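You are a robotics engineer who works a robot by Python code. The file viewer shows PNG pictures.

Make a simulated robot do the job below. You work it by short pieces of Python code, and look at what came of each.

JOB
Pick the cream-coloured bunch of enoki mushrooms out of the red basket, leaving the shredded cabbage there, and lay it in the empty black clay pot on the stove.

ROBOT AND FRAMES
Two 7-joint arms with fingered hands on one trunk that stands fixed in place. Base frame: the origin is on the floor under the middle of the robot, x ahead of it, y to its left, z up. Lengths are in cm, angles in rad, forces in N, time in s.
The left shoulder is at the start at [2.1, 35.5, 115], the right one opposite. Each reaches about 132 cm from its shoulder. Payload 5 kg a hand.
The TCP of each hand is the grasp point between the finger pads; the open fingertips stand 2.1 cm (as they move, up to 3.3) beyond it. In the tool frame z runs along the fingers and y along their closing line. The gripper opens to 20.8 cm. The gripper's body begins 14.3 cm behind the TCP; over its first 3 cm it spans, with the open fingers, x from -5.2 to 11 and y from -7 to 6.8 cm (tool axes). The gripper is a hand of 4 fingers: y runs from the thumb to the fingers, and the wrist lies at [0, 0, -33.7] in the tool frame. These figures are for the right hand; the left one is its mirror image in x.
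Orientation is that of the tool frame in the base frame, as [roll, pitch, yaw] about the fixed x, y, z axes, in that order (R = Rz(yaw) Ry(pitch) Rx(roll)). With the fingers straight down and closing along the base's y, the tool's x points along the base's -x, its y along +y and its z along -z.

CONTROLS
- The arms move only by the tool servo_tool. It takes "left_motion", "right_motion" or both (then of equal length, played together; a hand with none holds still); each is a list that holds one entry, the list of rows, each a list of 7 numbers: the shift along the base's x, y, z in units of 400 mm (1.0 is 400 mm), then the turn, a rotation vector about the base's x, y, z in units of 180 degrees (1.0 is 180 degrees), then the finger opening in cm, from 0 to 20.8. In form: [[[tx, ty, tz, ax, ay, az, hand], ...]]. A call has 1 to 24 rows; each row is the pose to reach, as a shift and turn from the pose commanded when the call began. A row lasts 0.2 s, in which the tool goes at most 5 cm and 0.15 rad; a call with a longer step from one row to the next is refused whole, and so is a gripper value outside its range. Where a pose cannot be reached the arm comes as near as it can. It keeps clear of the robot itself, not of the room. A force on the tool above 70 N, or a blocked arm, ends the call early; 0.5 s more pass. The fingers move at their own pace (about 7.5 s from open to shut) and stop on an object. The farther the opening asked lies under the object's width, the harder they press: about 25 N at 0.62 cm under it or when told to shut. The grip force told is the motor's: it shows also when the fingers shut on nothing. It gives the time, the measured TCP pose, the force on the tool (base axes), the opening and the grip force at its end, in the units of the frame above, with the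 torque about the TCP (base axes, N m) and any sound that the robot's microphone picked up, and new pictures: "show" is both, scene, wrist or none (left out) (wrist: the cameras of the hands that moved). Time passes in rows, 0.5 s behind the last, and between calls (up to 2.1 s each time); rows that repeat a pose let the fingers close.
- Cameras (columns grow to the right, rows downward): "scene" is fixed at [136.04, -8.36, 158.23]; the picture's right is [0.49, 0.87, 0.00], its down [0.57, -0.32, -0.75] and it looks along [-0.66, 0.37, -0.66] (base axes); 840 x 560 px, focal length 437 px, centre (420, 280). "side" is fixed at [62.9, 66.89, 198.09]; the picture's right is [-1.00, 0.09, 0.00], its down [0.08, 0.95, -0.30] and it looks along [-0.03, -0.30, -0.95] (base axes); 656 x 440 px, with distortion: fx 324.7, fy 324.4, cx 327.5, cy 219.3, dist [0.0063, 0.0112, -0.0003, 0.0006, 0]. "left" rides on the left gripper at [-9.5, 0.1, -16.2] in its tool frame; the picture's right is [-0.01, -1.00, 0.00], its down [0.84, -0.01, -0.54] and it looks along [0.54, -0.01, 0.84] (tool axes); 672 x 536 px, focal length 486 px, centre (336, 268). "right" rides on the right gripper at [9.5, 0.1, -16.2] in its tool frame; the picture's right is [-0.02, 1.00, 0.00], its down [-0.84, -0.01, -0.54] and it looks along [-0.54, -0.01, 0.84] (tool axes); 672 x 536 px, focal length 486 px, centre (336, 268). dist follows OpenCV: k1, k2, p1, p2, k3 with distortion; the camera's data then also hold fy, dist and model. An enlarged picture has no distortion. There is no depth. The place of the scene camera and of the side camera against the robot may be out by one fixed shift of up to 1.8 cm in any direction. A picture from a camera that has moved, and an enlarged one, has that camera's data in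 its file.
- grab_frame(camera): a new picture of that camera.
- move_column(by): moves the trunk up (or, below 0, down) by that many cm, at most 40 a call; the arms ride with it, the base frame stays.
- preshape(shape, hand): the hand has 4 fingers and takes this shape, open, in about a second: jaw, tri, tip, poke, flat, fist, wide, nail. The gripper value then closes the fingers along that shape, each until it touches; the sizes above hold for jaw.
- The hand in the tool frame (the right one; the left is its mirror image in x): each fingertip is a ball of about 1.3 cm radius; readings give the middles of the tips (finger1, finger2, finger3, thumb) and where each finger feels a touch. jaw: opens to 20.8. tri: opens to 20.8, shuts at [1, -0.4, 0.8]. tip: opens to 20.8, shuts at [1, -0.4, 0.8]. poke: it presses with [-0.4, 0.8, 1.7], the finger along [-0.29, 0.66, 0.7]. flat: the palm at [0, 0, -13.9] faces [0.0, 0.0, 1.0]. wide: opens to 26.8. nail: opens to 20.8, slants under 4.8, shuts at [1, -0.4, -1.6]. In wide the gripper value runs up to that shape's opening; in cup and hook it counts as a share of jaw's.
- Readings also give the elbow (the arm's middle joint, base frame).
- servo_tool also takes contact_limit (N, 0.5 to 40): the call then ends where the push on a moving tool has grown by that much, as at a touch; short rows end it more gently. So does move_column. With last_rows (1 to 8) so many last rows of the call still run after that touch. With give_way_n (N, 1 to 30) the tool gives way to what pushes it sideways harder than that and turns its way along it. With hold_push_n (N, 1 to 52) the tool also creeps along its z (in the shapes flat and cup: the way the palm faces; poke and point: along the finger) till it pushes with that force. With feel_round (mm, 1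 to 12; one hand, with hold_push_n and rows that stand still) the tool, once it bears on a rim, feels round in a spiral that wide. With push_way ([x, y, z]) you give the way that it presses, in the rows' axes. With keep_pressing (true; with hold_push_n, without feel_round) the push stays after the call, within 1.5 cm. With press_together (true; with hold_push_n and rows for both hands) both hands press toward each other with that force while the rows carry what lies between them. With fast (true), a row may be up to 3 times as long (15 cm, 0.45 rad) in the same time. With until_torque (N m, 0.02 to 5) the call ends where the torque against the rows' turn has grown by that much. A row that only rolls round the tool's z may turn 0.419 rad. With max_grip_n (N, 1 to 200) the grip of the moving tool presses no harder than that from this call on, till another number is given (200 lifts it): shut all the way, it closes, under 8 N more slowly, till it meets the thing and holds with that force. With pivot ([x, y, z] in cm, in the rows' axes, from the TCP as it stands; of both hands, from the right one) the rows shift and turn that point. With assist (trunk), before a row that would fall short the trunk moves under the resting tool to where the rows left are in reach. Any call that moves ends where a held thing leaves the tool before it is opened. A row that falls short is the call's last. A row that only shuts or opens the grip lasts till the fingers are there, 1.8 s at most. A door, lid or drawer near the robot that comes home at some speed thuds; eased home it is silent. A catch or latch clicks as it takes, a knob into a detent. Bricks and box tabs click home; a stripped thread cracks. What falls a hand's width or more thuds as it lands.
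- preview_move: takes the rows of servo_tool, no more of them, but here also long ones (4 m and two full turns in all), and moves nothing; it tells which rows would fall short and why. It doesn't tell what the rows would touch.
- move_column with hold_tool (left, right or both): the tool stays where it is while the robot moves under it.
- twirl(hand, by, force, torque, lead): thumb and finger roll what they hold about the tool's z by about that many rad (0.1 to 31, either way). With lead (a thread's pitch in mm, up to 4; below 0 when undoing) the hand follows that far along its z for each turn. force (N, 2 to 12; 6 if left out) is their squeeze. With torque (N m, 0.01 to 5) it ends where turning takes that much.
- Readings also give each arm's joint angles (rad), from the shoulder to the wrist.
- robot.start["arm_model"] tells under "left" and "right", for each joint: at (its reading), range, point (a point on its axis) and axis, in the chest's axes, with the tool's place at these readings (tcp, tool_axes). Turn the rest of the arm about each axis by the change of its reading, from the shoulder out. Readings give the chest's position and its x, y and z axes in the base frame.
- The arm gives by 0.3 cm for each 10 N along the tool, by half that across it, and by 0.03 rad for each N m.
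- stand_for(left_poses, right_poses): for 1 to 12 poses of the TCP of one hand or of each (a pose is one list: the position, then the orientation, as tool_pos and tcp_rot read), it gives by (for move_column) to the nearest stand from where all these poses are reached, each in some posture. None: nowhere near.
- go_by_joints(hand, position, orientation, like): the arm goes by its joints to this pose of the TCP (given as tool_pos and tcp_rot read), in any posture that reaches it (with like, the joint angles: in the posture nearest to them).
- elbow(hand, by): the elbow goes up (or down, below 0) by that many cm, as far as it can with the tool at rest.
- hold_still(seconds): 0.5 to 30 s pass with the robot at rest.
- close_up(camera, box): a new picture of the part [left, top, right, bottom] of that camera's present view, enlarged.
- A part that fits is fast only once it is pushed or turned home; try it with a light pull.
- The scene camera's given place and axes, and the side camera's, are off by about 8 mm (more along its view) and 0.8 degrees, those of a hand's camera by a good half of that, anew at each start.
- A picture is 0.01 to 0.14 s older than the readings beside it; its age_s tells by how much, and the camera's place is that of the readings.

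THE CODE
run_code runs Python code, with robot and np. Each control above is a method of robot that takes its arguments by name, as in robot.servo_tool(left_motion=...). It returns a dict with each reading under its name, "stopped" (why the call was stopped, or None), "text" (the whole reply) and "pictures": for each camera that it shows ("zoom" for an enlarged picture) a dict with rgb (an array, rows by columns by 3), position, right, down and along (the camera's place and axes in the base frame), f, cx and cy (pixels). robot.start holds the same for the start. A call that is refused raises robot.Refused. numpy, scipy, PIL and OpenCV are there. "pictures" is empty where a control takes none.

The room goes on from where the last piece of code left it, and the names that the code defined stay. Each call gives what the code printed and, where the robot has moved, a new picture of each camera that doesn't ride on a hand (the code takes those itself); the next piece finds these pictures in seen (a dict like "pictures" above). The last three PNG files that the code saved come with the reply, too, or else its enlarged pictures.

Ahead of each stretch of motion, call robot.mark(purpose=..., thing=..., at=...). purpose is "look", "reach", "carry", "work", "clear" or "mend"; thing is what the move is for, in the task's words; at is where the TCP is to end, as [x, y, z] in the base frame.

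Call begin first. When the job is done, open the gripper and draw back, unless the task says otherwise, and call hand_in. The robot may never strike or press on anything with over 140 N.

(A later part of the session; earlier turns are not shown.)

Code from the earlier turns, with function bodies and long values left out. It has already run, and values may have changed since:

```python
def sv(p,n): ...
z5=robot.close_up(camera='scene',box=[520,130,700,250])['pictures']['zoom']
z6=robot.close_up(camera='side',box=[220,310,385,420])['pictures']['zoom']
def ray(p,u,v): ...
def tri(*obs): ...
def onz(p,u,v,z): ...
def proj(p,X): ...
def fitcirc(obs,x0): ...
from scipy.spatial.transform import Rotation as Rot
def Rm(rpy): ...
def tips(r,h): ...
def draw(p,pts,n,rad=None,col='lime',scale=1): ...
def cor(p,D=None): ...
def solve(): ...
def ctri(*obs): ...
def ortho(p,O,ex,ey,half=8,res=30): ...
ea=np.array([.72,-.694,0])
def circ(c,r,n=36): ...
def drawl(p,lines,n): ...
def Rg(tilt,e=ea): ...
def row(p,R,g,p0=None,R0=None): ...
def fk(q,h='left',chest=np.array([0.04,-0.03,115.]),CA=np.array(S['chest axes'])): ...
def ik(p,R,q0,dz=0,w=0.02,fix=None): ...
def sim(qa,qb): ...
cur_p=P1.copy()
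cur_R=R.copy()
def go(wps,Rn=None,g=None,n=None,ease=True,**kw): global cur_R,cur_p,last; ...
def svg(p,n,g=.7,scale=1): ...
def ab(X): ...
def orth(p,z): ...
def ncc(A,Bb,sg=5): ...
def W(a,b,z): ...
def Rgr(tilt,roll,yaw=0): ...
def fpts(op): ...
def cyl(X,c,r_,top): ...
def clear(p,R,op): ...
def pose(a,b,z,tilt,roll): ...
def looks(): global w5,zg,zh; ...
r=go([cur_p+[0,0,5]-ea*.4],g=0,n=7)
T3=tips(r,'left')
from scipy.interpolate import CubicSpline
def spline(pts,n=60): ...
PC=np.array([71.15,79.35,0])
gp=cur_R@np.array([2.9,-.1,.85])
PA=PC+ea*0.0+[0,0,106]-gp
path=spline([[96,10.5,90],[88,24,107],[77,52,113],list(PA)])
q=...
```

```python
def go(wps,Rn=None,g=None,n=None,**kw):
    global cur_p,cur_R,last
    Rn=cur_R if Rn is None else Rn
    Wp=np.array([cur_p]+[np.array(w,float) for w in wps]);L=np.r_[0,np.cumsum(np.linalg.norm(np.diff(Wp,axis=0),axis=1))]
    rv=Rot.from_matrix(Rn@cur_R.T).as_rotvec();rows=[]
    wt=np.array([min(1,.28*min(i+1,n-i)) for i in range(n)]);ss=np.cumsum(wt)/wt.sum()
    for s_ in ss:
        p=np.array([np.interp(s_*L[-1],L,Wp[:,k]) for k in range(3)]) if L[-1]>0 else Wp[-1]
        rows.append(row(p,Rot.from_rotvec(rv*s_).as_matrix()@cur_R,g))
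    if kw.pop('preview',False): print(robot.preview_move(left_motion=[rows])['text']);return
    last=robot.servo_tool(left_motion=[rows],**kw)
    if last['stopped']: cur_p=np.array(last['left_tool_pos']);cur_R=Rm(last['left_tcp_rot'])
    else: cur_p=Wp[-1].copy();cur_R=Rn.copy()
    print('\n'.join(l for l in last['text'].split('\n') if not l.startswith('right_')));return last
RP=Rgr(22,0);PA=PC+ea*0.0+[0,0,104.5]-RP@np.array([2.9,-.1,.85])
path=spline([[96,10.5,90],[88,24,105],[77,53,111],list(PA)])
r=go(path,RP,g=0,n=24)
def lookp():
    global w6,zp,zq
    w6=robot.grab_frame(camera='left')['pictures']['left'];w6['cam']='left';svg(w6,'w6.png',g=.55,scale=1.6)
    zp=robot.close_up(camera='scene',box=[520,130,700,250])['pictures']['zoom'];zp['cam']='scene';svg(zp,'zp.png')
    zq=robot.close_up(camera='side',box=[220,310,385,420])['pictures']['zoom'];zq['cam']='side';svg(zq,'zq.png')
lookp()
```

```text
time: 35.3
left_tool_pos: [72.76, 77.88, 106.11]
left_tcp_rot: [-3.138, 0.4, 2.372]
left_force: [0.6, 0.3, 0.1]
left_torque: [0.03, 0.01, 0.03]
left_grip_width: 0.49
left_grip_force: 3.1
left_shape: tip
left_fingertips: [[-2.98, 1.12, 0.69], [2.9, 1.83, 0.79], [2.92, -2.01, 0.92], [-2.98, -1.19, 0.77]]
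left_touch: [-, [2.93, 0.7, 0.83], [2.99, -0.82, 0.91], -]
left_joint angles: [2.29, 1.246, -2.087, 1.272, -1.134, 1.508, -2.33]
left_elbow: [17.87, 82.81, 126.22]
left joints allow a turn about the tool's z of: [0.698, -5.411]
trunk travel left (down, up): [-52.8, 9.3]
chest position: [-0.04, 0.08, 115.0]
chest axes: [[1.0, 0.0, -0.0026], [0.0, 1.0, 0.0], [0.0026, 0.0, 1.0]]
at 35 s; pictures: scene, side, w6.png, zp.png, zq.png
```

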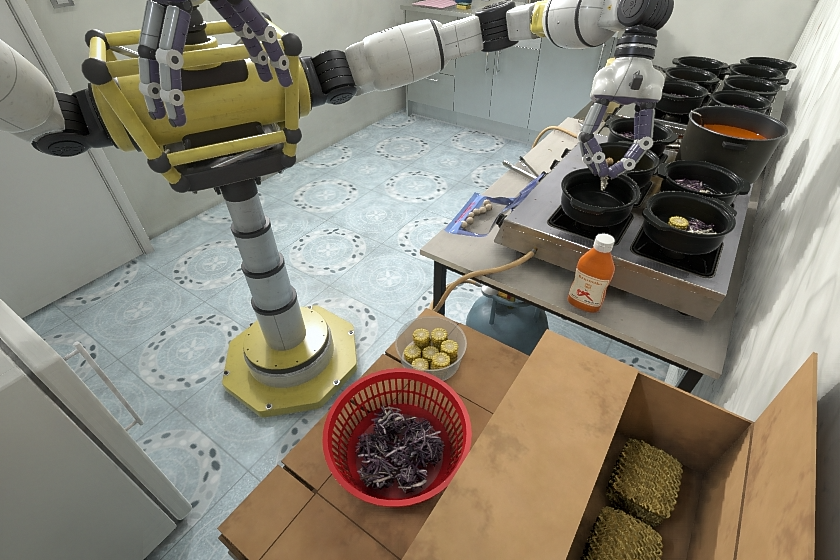

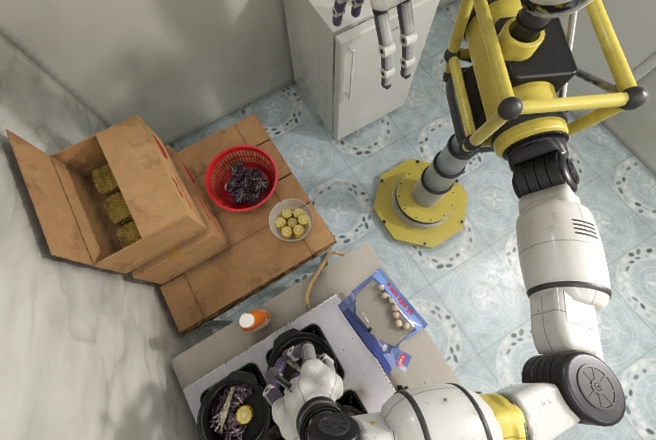

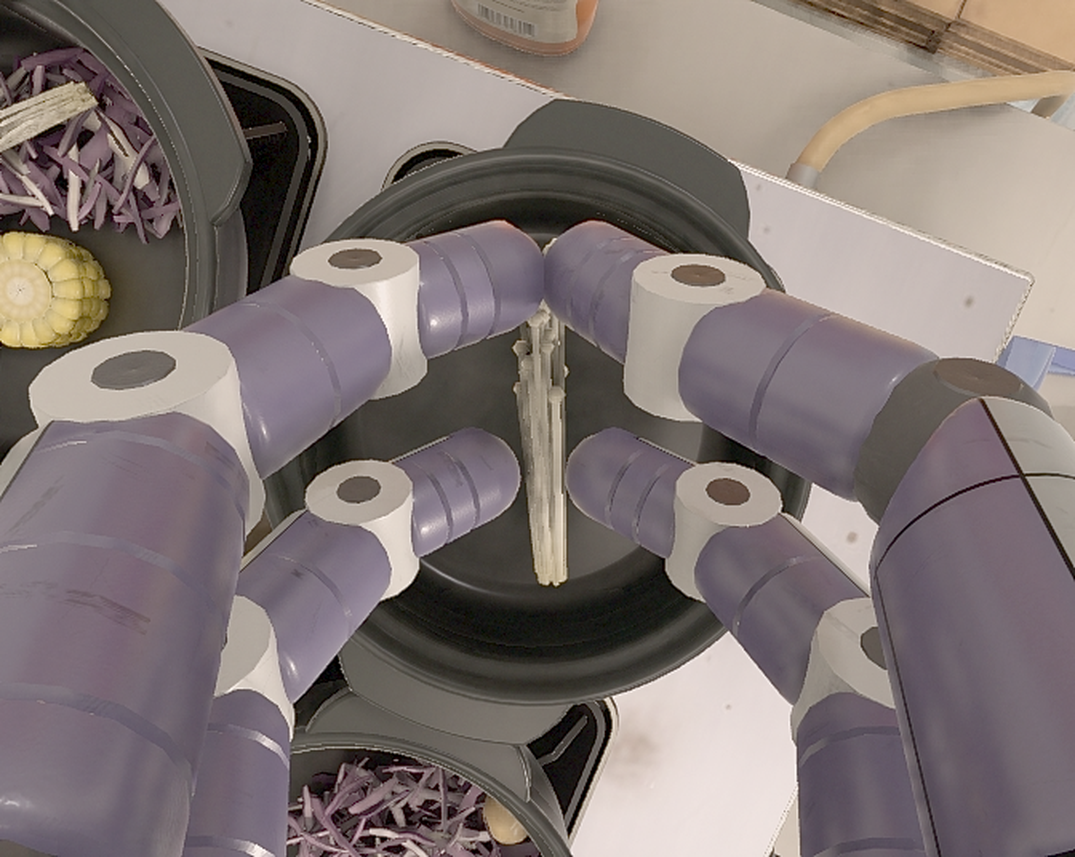

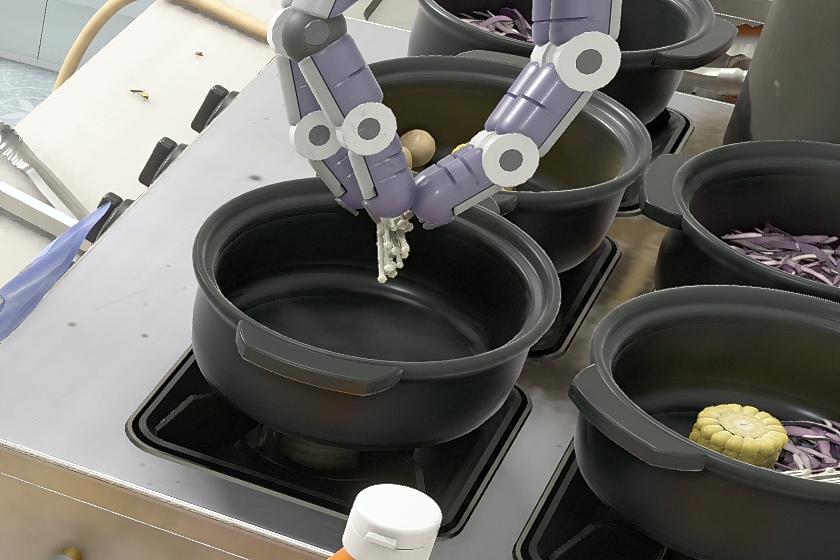

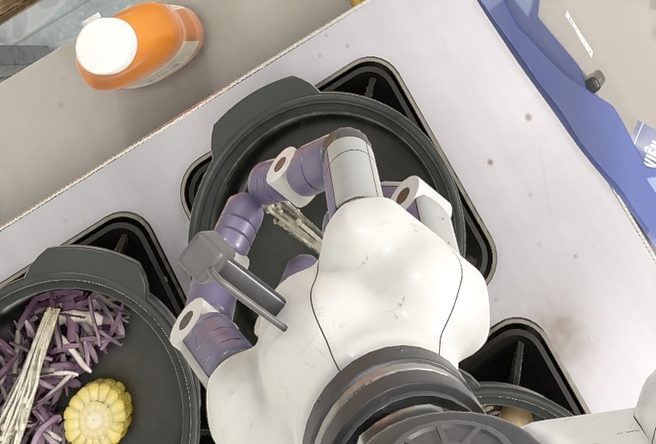

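```python
k=1/1.6
sc6=lambda L:[(u*k,v*k) for u,v in L]
print('outer',fitcirc([(cor(w6),sc6([(545,147),(400,181),(330,236),(775,280),(810,485),(700,650),(610,696),(540,703),(400,665)])),(cor(z5),[(193,255),(330,176),(560,295)]),(cor(z6),[(189,245),(335,91),(466,235),(310,398)])],[71,79,99,10]))
print('handle',ctri((z5,238,322),(z6,318,89),(w6,749*k,235*k)),ctri((z5,401,370),(z6,212,155),(w6,504*k,146*k)))
print('floor',fitcirc([(cor(w6),sc6([(450,573),(490,585),(600,575),(630,557)])),(cor(z5),[(300,303),(350,297),(400,301),(450,320)]),(cor(z6),[(240,240),(335,338),(265,305),(430,235)])],[71,79,93,7]))
print('spot',ctri((z5,71,324),(z6,528,117),(w6,969*k,301*k)))
pT=np.array(r['left_tool_pos']);RT=Rm(r['left_tcp_rot'])
for nm,t in {'f1 dip':[(w6,355*k,259*k),(zp,511,161)],'f1 pip':[(w6,133*k,370*k),(zp,588,62)],'th dip':[(w6,698*k,275*k),(zp,369,129),(zq,281,165)],'f3 dip':[(w6,728*k,490*k),(zp,319,134)],'enoki tip':[(zp,382,278),(w6,552*k,243*k)]}.items():
    X,e=ctri(*t);print(nm,X,(RT.T@(X-pT)).round(2),e)
L=[circ([71.1,79.5,99.5],9.55),circ([71.1,79.5,98.8],8.2),circ([71.1,79.5,93.6],6.9)]
drawl(z5,L,'a.png');drawl(z6,L,'b.png');drawl(w6,L,'c.png')
```

```text
outer (array([ 71.19,  79.39, 100.19,   9.39]), array([-0.11, -0.07, -0.09, -0.26, -0.3 , -0.25, -0.08, -0.16, -0.23,  0.27,  0.36,  0.24, -0.03,  0.38,  0.22,  0.12]))
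handle (array([71.34, 69.68, 99.21]), [0.08, 0.19, 0.13]) (array([78.95, 73.55, 99.24]), [0.16, 0.24, 0.18])
floor (array([71.1 , 80.42, 93.9 ,  6.72]), array([ 0.06,  0.02,  0.28,  0.33, -0.97, -0.35,  0.44,  0.75,  0.2 , -0.61, -0.39,  0.25]))
spot (array([60.05, 68.51, 94.79]), [1.11, 5.69, 5.21])
f1 dip [ 77.92  78.36 109.27] [-4.34  3.93 -1.61] [0.13, 0.13]
f1 pip [ 78.23  81.27 113.82] [-4.45  6.22 -6.51] [0.14, 0.14]
th dip [ 72.96  73.62 110.02] [-4.39 -2.93 -2.38] [0.01, 0.11, 0.11]
f3 dip [ 68.3   75.98 107.19] [ 1.31 -4.47 -1.71] [0.0, 0.0]
enoki tip [ 75.49  74.82 102.52] [-2.37 -0.28  4.9 ] [0.01, 0.01]
at 35 s; pictures: a.png, b.png, c.png
```

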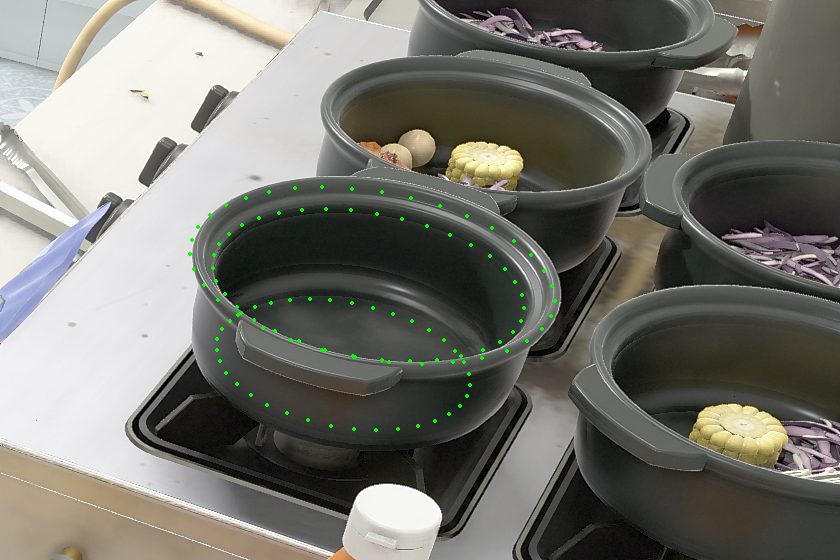

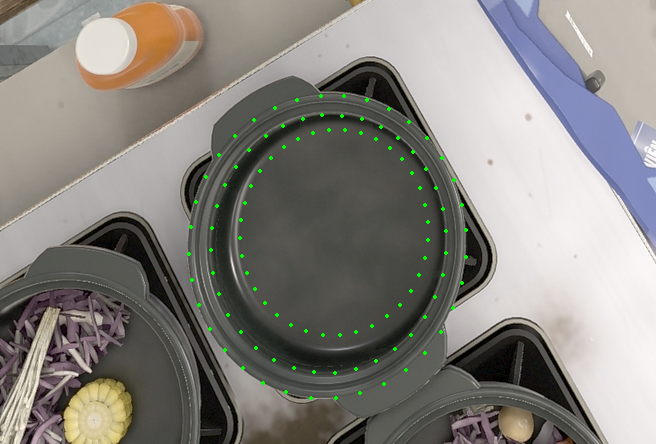

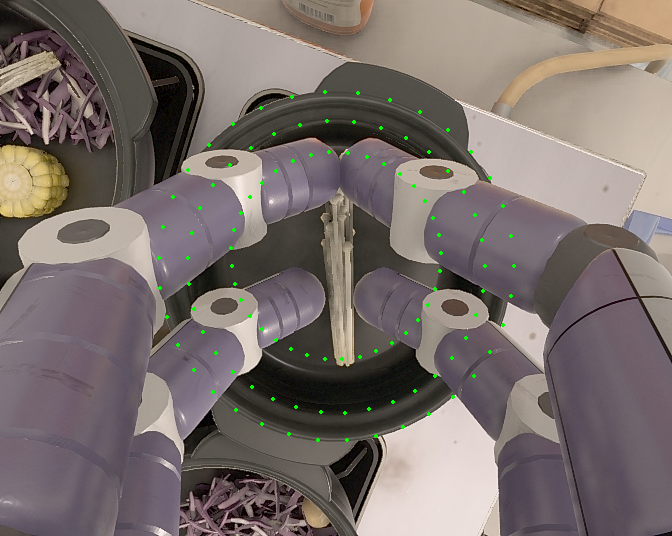

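```python
PC=np.array([71.1,79.55,0])
def potclear(p,R,op):
    X=np.concatenate([p+f@R.T for f in fpts(op)]);rr=np.hypot(X[:,0]-PC[0],X[:,1]-PC[1])
    o=[]
    for r_,top in((8.1,99.2),(8.8,100.1)):
        d=np.where(X[:,2]>top,np.hypot(np.maximum(r_-rr,0),X[:,2]-top),r_-rr);o.append(d.min())
    tp=p+R@np.array([-2.6,-.28,5.05])
    return np.round(o,2),np.round([np.hypot(*(tp-PC)[:2]),tp[2]],2)
for tilt in(18,22):
  for da in(0,.4,.8):
    for zb in(95.5,95):
        R_=Rgr(tilt,0);p=PC+ea*da+[0,0,zb]-R_@np.array([2.9,0,.85]);print(tilt,da,zb,potclear(p,R_,1.3),potclear(p,R_,2.2)[0])
```

```text
18 0 95.5 (array([-0.3 ,  0.28]), array([ 6.53, 93.21])) [-0.55  0.01]
18 0 95 (array([-0.42,  0.28]), array([ 6.53, 92.71])) [-0.69  0.01]
18 0.4 95.5 (array([-0.6 , -0.01]), array([ 6.93, 93.21])) [-0.85 -0.27]
18 0.4 95 (array([-0.71, -0.01]), array([ 6.93, 92.71])) [-0.97 -0.27]
18 0.8 95.5 (array([-0.91, -0.31]), array([ 7.33, 93.21])) [-1.15 -0.56]
18 0.8 95 (array([-1.01, -0.31]), array([ 7.33, 92.71])) [-1.26 -0.56]
22 0 95.5 (array([0.12, 0.5 ]), array([ 6.68, 93.67])) [0.02 0.22]
22 0 95 (array([-0.16,  0.33]), array([ 6.68, 93.17])) [-0.43  0.21]
22 0.4 95.5 (array([0.01, 0.21]), array([ 7.08, 93.67])) [-0.22 -0.06]
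22 0.4 95 (array([-0.45,  0.21]), array([ 7.08, 93.17])) [-0.71 -0.06]
22 0.8 95.5 (array([-0.32, -0.08]), array([ 7.48, 93.67])) [-0.54 -0.34]
22 0.8 95 (array([-0.75, -0.08]), array([ 7.48, 93.17])) [-1.   -0.34]
at 35 s; pictures: none, as the robot has not moved
```

```python
def potc(p,R,op):
    o=[]
    for f in fpts(op)[:2]:
        X=p+f@R.T;rr=np.hypot(X[:,0]-PC[0],X[:,1]-PC[1])
        o.append(min(np.where(X[:,2]>top,np.hypot(np.maximum(r_-rr,0),X[:,2]-top),r_-rr).min() for r_,top in((8.1,99.2),(8.8,100.1))))
    return np.round(o,2)
for tilt in(22,26,30):
  for da in(-.8,-.4,0,.4):
    out=[]
    for zb in(96,95.5,95):
        R_=Rgr(tilt,0);p=PC+ea*da+[0,0,zb]-R_@np.array([2.9,0,.85]);out.append(potc(p,R_,2.0))
    print(tilt,da,out,potclear(p,R_,2)[1])
```

```text
22 -0.8 [array([0.78, 0.47]), array([0.4 , 0.24]), array([0.18, 0.03])] [ 5.88 93.17]
22 -0.4 [array([0.61, 0.59]), array([0.2 , 0.37]), array([-0.09,  0.09])] [ 6.28 93.17]
22 0 [array([0.34, 0.71]), array([0.02, 0.5 ]), array([-0.37,  0.23])] [ 6.68 93.17]
22 0.4 [array([0.09, 0.82]), array([-0.04,  0.63]), array([-0.65,  0.34])] [ 7.08 93.17]
26 -0.8 [array([1.18, 0.27]), array([0.81, 0.04]), array([ 0.54, -0.42])] [ 5.99 93.64]
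26 -0.4 [array([0.95, 0.41]), array([0.66, 0.22]), array([ 0.29, -0.22])] [ 6.39 93.64]
26 0 [array([0.72, 0.56]), array([0.49, 0.35]), array([ 0.11, -0.03])] [ 6.79 93.64]
26 0.4 [array([0.43, 0.69]), array([0.27, 0.42]), array([-0.08,  0.14])] [ 7.19 93.64]
30 -0.8 [array([1.55, 0.1 ]), array([ 1.25, -0.15]), array([ 0.9 , -1.01])] [ 6.07 94.11]
30 -0.4 [array([1.33, 0.28]), array([1.1 , 0.06]), array([ 0.7, -0.8])] [ 6.47 94.11]
30 0 [array([1.04, 0.39]), array([0.86, 0.1 ]), array([ 0.54, -0.6 ])] [ 6.87 94.11]
30 0.4 [array([0.71, 0.51]), array([0.61, 0.14]), array([ 0.37, -0.42])] [ 7.27 94.11]
at 35 s; pictures: none, as the robot has not moved
```

```python
RP=Rgr(22,0);PF=PC-ea*.25+[0,0,95.25]-RP@np.array([2.9,0,.85]);print(cur_p,PF)
robot.mark(purpose='carry',thing='bunch of enoki mushrooms into the empty black clay pot',at=PF.round(1).tolist())
r=go([PF+[0,0,2.6]],RP,g=0,n=6)
print([ (X-PC).round(2) for X in tips(r,'left')])
if not r['stopped']:
    r=go([PF],RP,g=0,n=9,contact_limit=2.5)
    print([ (X-PC).round(2) for X in tips(r,'left')])
lookp()
```

```text
[ 72.92606868  77.77695852 106.3744654 ] [72.62666993 78.07845981 97.1244654 ]
time: 36.9
left_tool_pos: [72.58, 78.04, 99.45]
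left_tcp_rot: [3.141, 0.395, 2.373]
left_force: [0.0, 0.0, -0.3]
left_torque: [-0.03, 0.03, 0.01]
left_grip_width: 0.49
left_grip_force: 3.4
left_shape: tip
left_fingertips: [[-2.98, 1.12, 0.69], [2.9, 1.83, 0.79], [2.92, -2.01, 0.92], [-2.98, -1.19, 0.77]]
left_touch: [-, [2.9, 0.77, 0.87], [3.02, -0.97, 0.85], -]
left_joint angles: [2.239, 1.297, -2.121, 1.344, -1.155, 1.415, -2.334]
left_elbow: [16.63, 83.58, 123.98]
left joints allow a turn about the tool's z of: [0.698, -5.411]
trunk travel left (down, up): [-52.8, 9.3]
chest position: [-0.02, 0.09, 115.0]
chest axes: [[1.0, 0.0, -0.0029], [0.0, 1.0, -0.0001], [0.0029, 0.0001, 1.0]]
[array([ 4.43, -2.8 , 99.96]), array([ 1.05,  1.46, 97.61]), array([-1.6 , -1.33, 97.48]), array([ 2.84, -4.48, 99.89])]
time: 39.3
left_tool_pos: [72.47, 78.14, 97.2]
left_tcp_rot: [3.139, 0.393, 2.373]
left_force: [0.6, -0.3, -0.9]
left_torque: [0.03, 0.03, 0.01]
left_grip_width: 0.49
left_grip_force: 2.0
left_shape: tip
left_fingertips: [[-2.98, 1.12, 0.69], [2.9, 1.83, 0.79], [2.92, -2.01, 0.92], [-2.98, -1.19, 0.77]]
left_touch: [-, [3.05, 0.72, 0.99], [3.02, -0.96, 0.91], -]
left_joint angles: [2.208, 1.307, -2.117, 1.353, -1.162, 1.386, -2.34]
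left_elbow: [16.41, 83.73, 122.93]
left joints allow a turn about the tool's z of: [0.524, -5.411]
trunk travel left (down, up): [-52.7, 9.4]
chest position: [-0.04, 0.07, 114.99]
chest axes: [[1.0, 0.0, -0.0026], [0.0, 1.0, 0.0001], [0.0026, -0.0001, 1.0]]
stopped in row 9 (left hand): the force on the tool changed by as much as was asked; the commanded pose now lies on the row's line, as far along as the tool got
[array([ 4.32, -2.7 , 97.71]), array([ 0.93,  1.56, 95.36]), array([-1.71, -1.22, 95.23]), array([ 2.74, -4.38, 97.63])]
at 39 s; pictures: scene, side, w6.png, zp.png, zq.png
```

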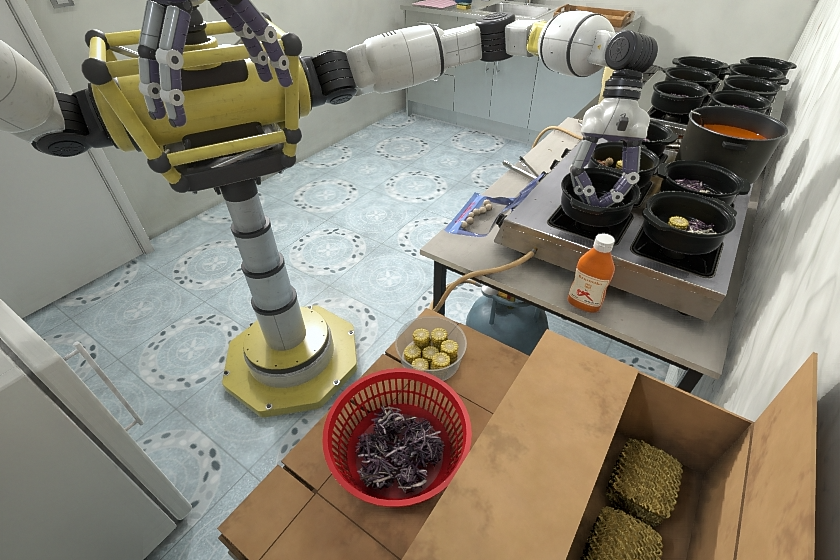

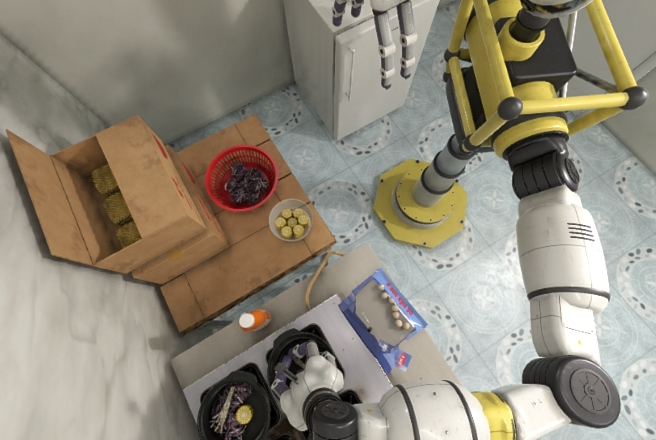

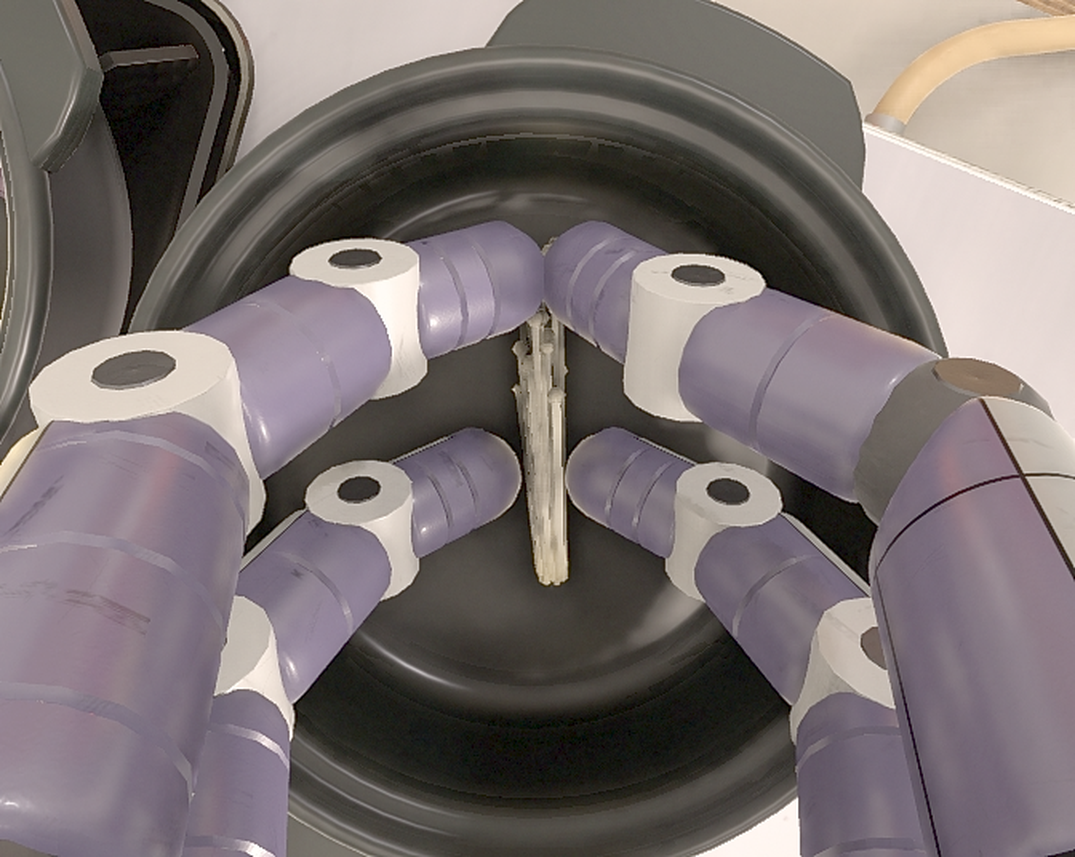

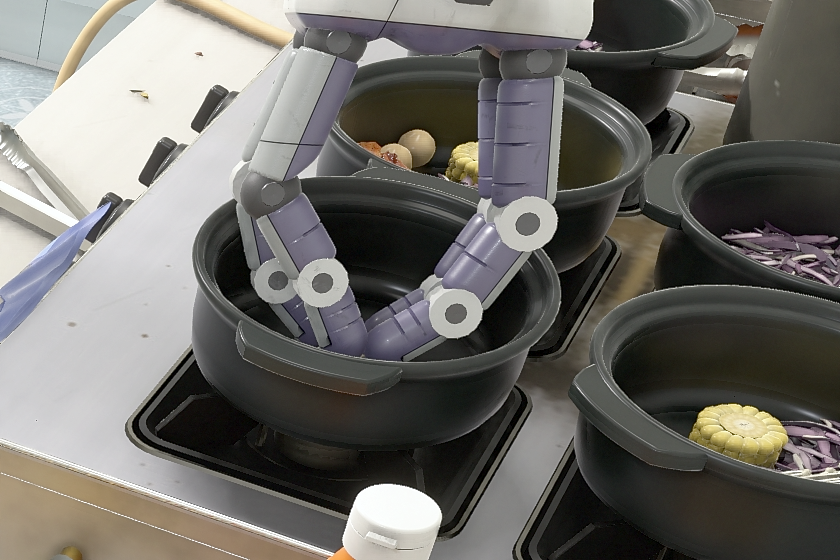

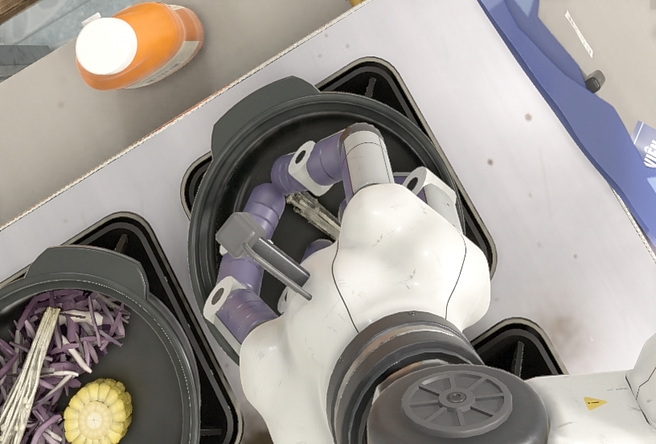

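```python
PE=cur_p+[0,0,20]
robot.mark(purpose='clear',thing='bunch of enoki mushrooms in the black clay pot',at=PE.round(1).tolist())
r=go([cur_p],g=2.2,n=1)
if r['left_grip_width']>1.8:
    r=go([PE],g=2.2,n=14)
lookp()
```

```text
time: 40.3
left_tool_pos: [72.46, 78.15, 97.21]
left_tcp_rot: [3.141, 0.393, 2.373]
left_force: [0.5, -0.4, 0.4]
left_mean force: [0.08, -0.22, 0.47]
left_torque: [0.0, 0.01, 0.01]
left_grip_width: 2.16
left_grip_force: 0.0
left_shape: tip
left_fingertips: [[-2.93, 2.42, 0.82], [2.86, 2.46, 0.7], [2.93, -2.37, 0.86], [-2.99, -2.39, 0.89]]
left_touch: [-, [3.63, 2.14, 2.28], -, -]
left_joint angles: [2.208, 1.307, -2.117, 1.353, -1.162, 1.386, -2.34]
left_elbow: [16.41, 83.73, 122.93]
left joints allow a turn about the tool's z of: [0.524, -5.411]
trunk travel left (down, up): [-52.7, 9.4]
chest position: [-0.03, 0.08, 115.0]
chest axes: [[1.0, 0.0, -0.0027], [0.0, 1.0, 0.0], [0.0027, 0.0, 1.0]]
time: 43.5
left_tool_pos: [72.64, 77.96, 117.21]
left_tcp_rot: [3.141, 0.395, 2.373]
left_force: [0.1, -0.1, -0.2]
left_torque: [-0.01, 0.07, 0.0]
left_grip_width: 2.07
left_grip_force: 0.1
left_shape: tip
left_fingertips: [[-2.93, 2.42, 0.82], [2.88, 2.33, 0.98], [2.93, -2.37, 0.86], [-2.99, -2.39, 0.89]]
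left_joint angles: [2.356, 1.154, -2.023, 1.134, -1.126, 1.667, -2.332]
left_elbow: [19.92, 80.97, 131.05]
left joints allow a turn about the tool's z of: [0.698, -5.411]
trunk travel left (down, up): [-52.7, 9.4]
chest position: [-0.02, 0.08, 115.03]
chest axes: [[1.0, 0.0, -0.0028], [0.0, 1.0, 0.0], [0.0028, 0.0, 1.0]]
at 43 s; pictures: scene, side, w6.png, zp.png, zq.png
```

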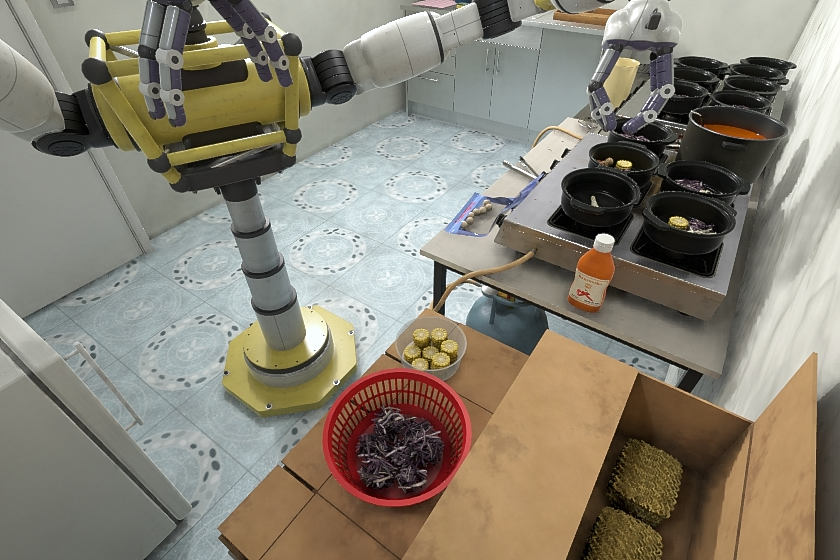

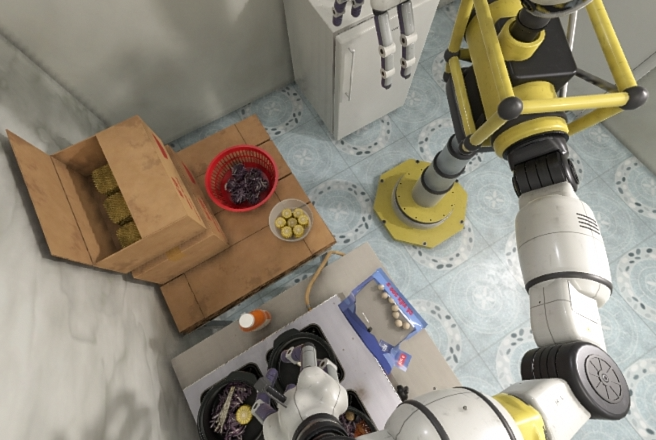

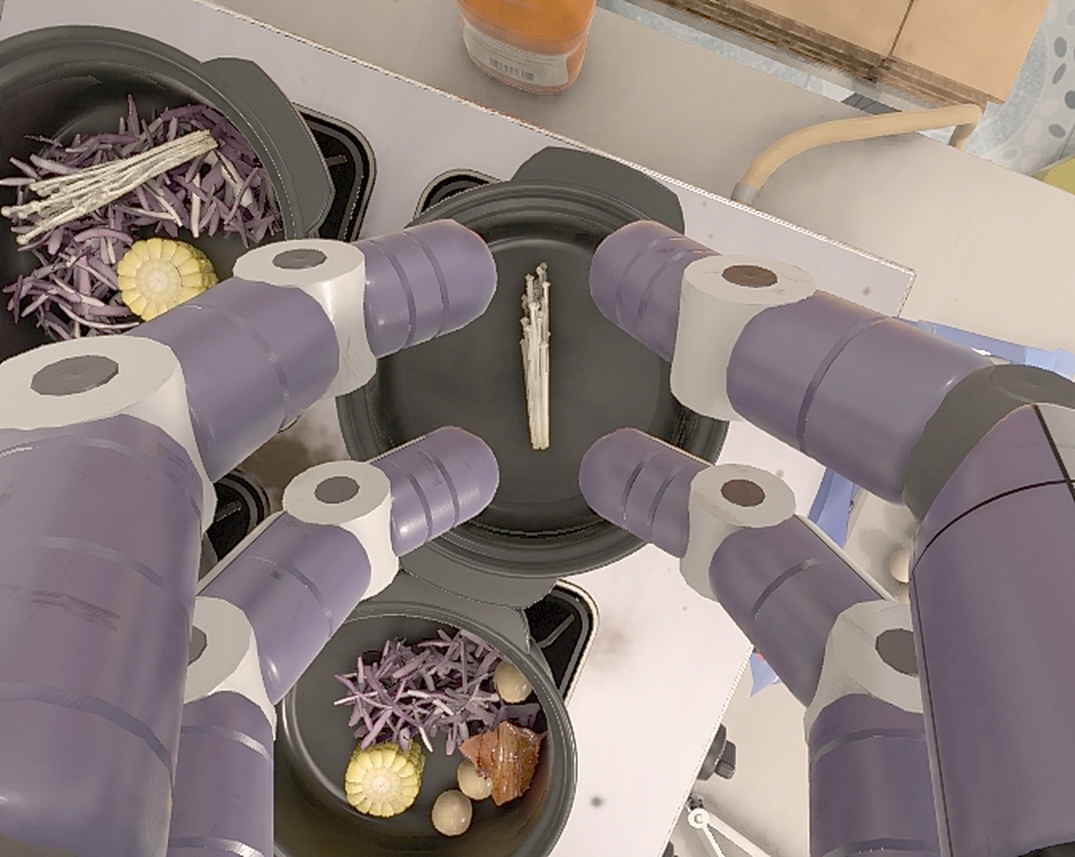

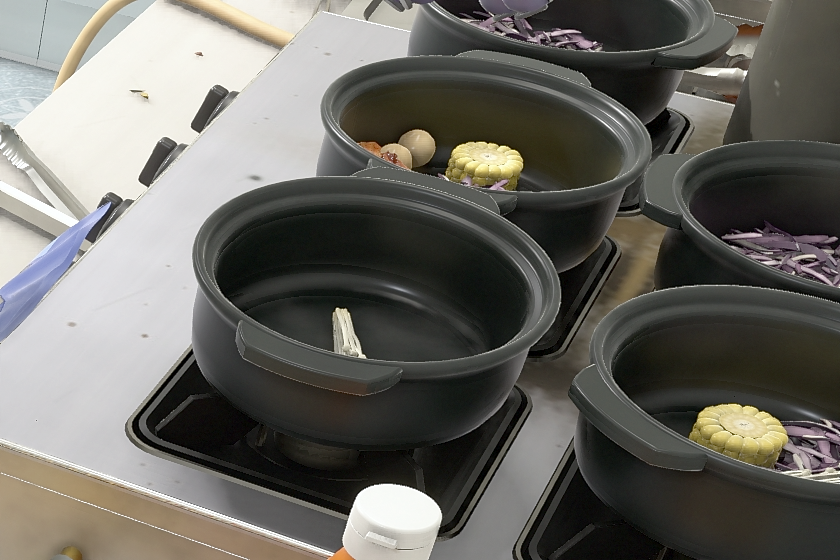

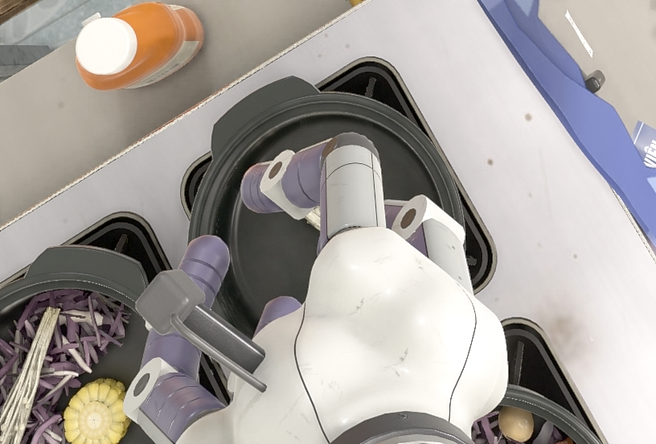

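```python
PE=[60,62,121]
robot.mark(purpose='clear',thing='bunch of enoki mushrooms in the black clay pot',at=PE)
r=go([PE],g=20.8,n=16)
a_=robot.close_up(camera='side',box=[220,310,385,420])['pictures']['zoom'];sv(a_,'a.png')
b_=robot.close_up(camera='scene',box=[310,360,490,520])['pictures']['zoom'];sv(b_,'b.png')
```

```text
time: 47.0
left_tool_pos: [60.1, 62.14, 121.13]
left_tcp_rot: [3.137, 0.397, 2.374]
left_force: [0.2, 0.2, -0.6]
left_torque: [0.03, -0.03, -0.01]
left_grip_width: 20.76
left_grip_force: 0.1
left_shape: tip
left_fingertips: [[-2.87, 11.63, 0.85], [2.84, 11.7, 0.78], [2.85, -11.71, 0.86], [-2.92, -11.71, 0.85]]
left_joint angles: [2.548, 1.312, -1.96, 1.689, -1.121, 1.717, -1.88]
left_elbow: [12.44, 84.12, 127.55]
left joints allow a turn about the tool's z of: [1.047, -4.887]
trunk travel left (down, up): [-52.7, 9.4]
chest position: [-0.04, 0.08, 115.0]
chest axes: [[1.0, 0.0, -0.0026], [0.0, 1.0, 0.0], [0.0026, 0.0, 1.0]]
at 47 s; pictures: scene, side, a.png, b.png
```

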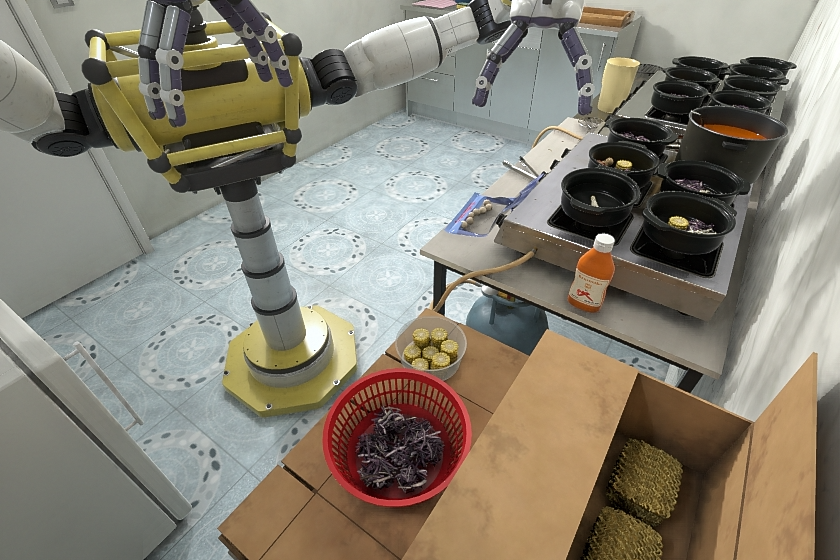

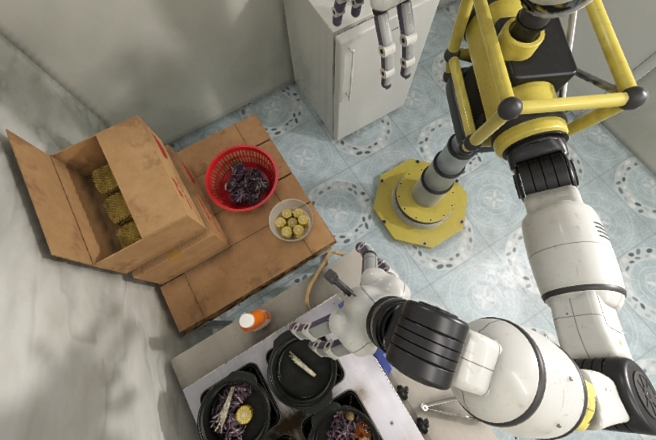

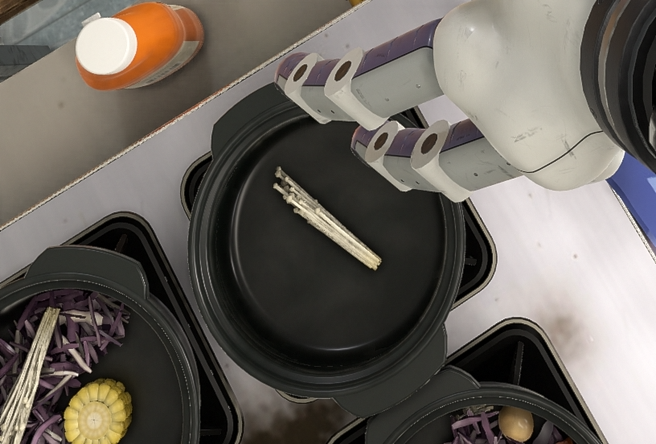

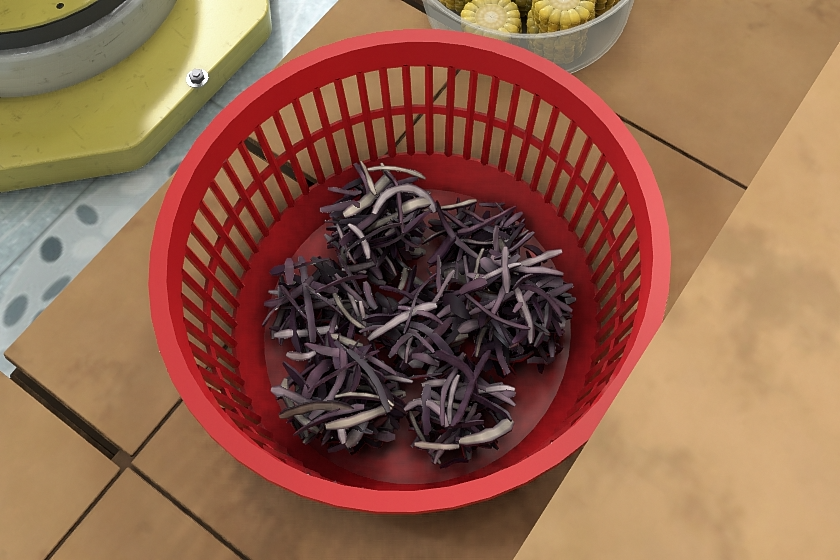

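Request:
hand_in()

```text
Handed in.
```

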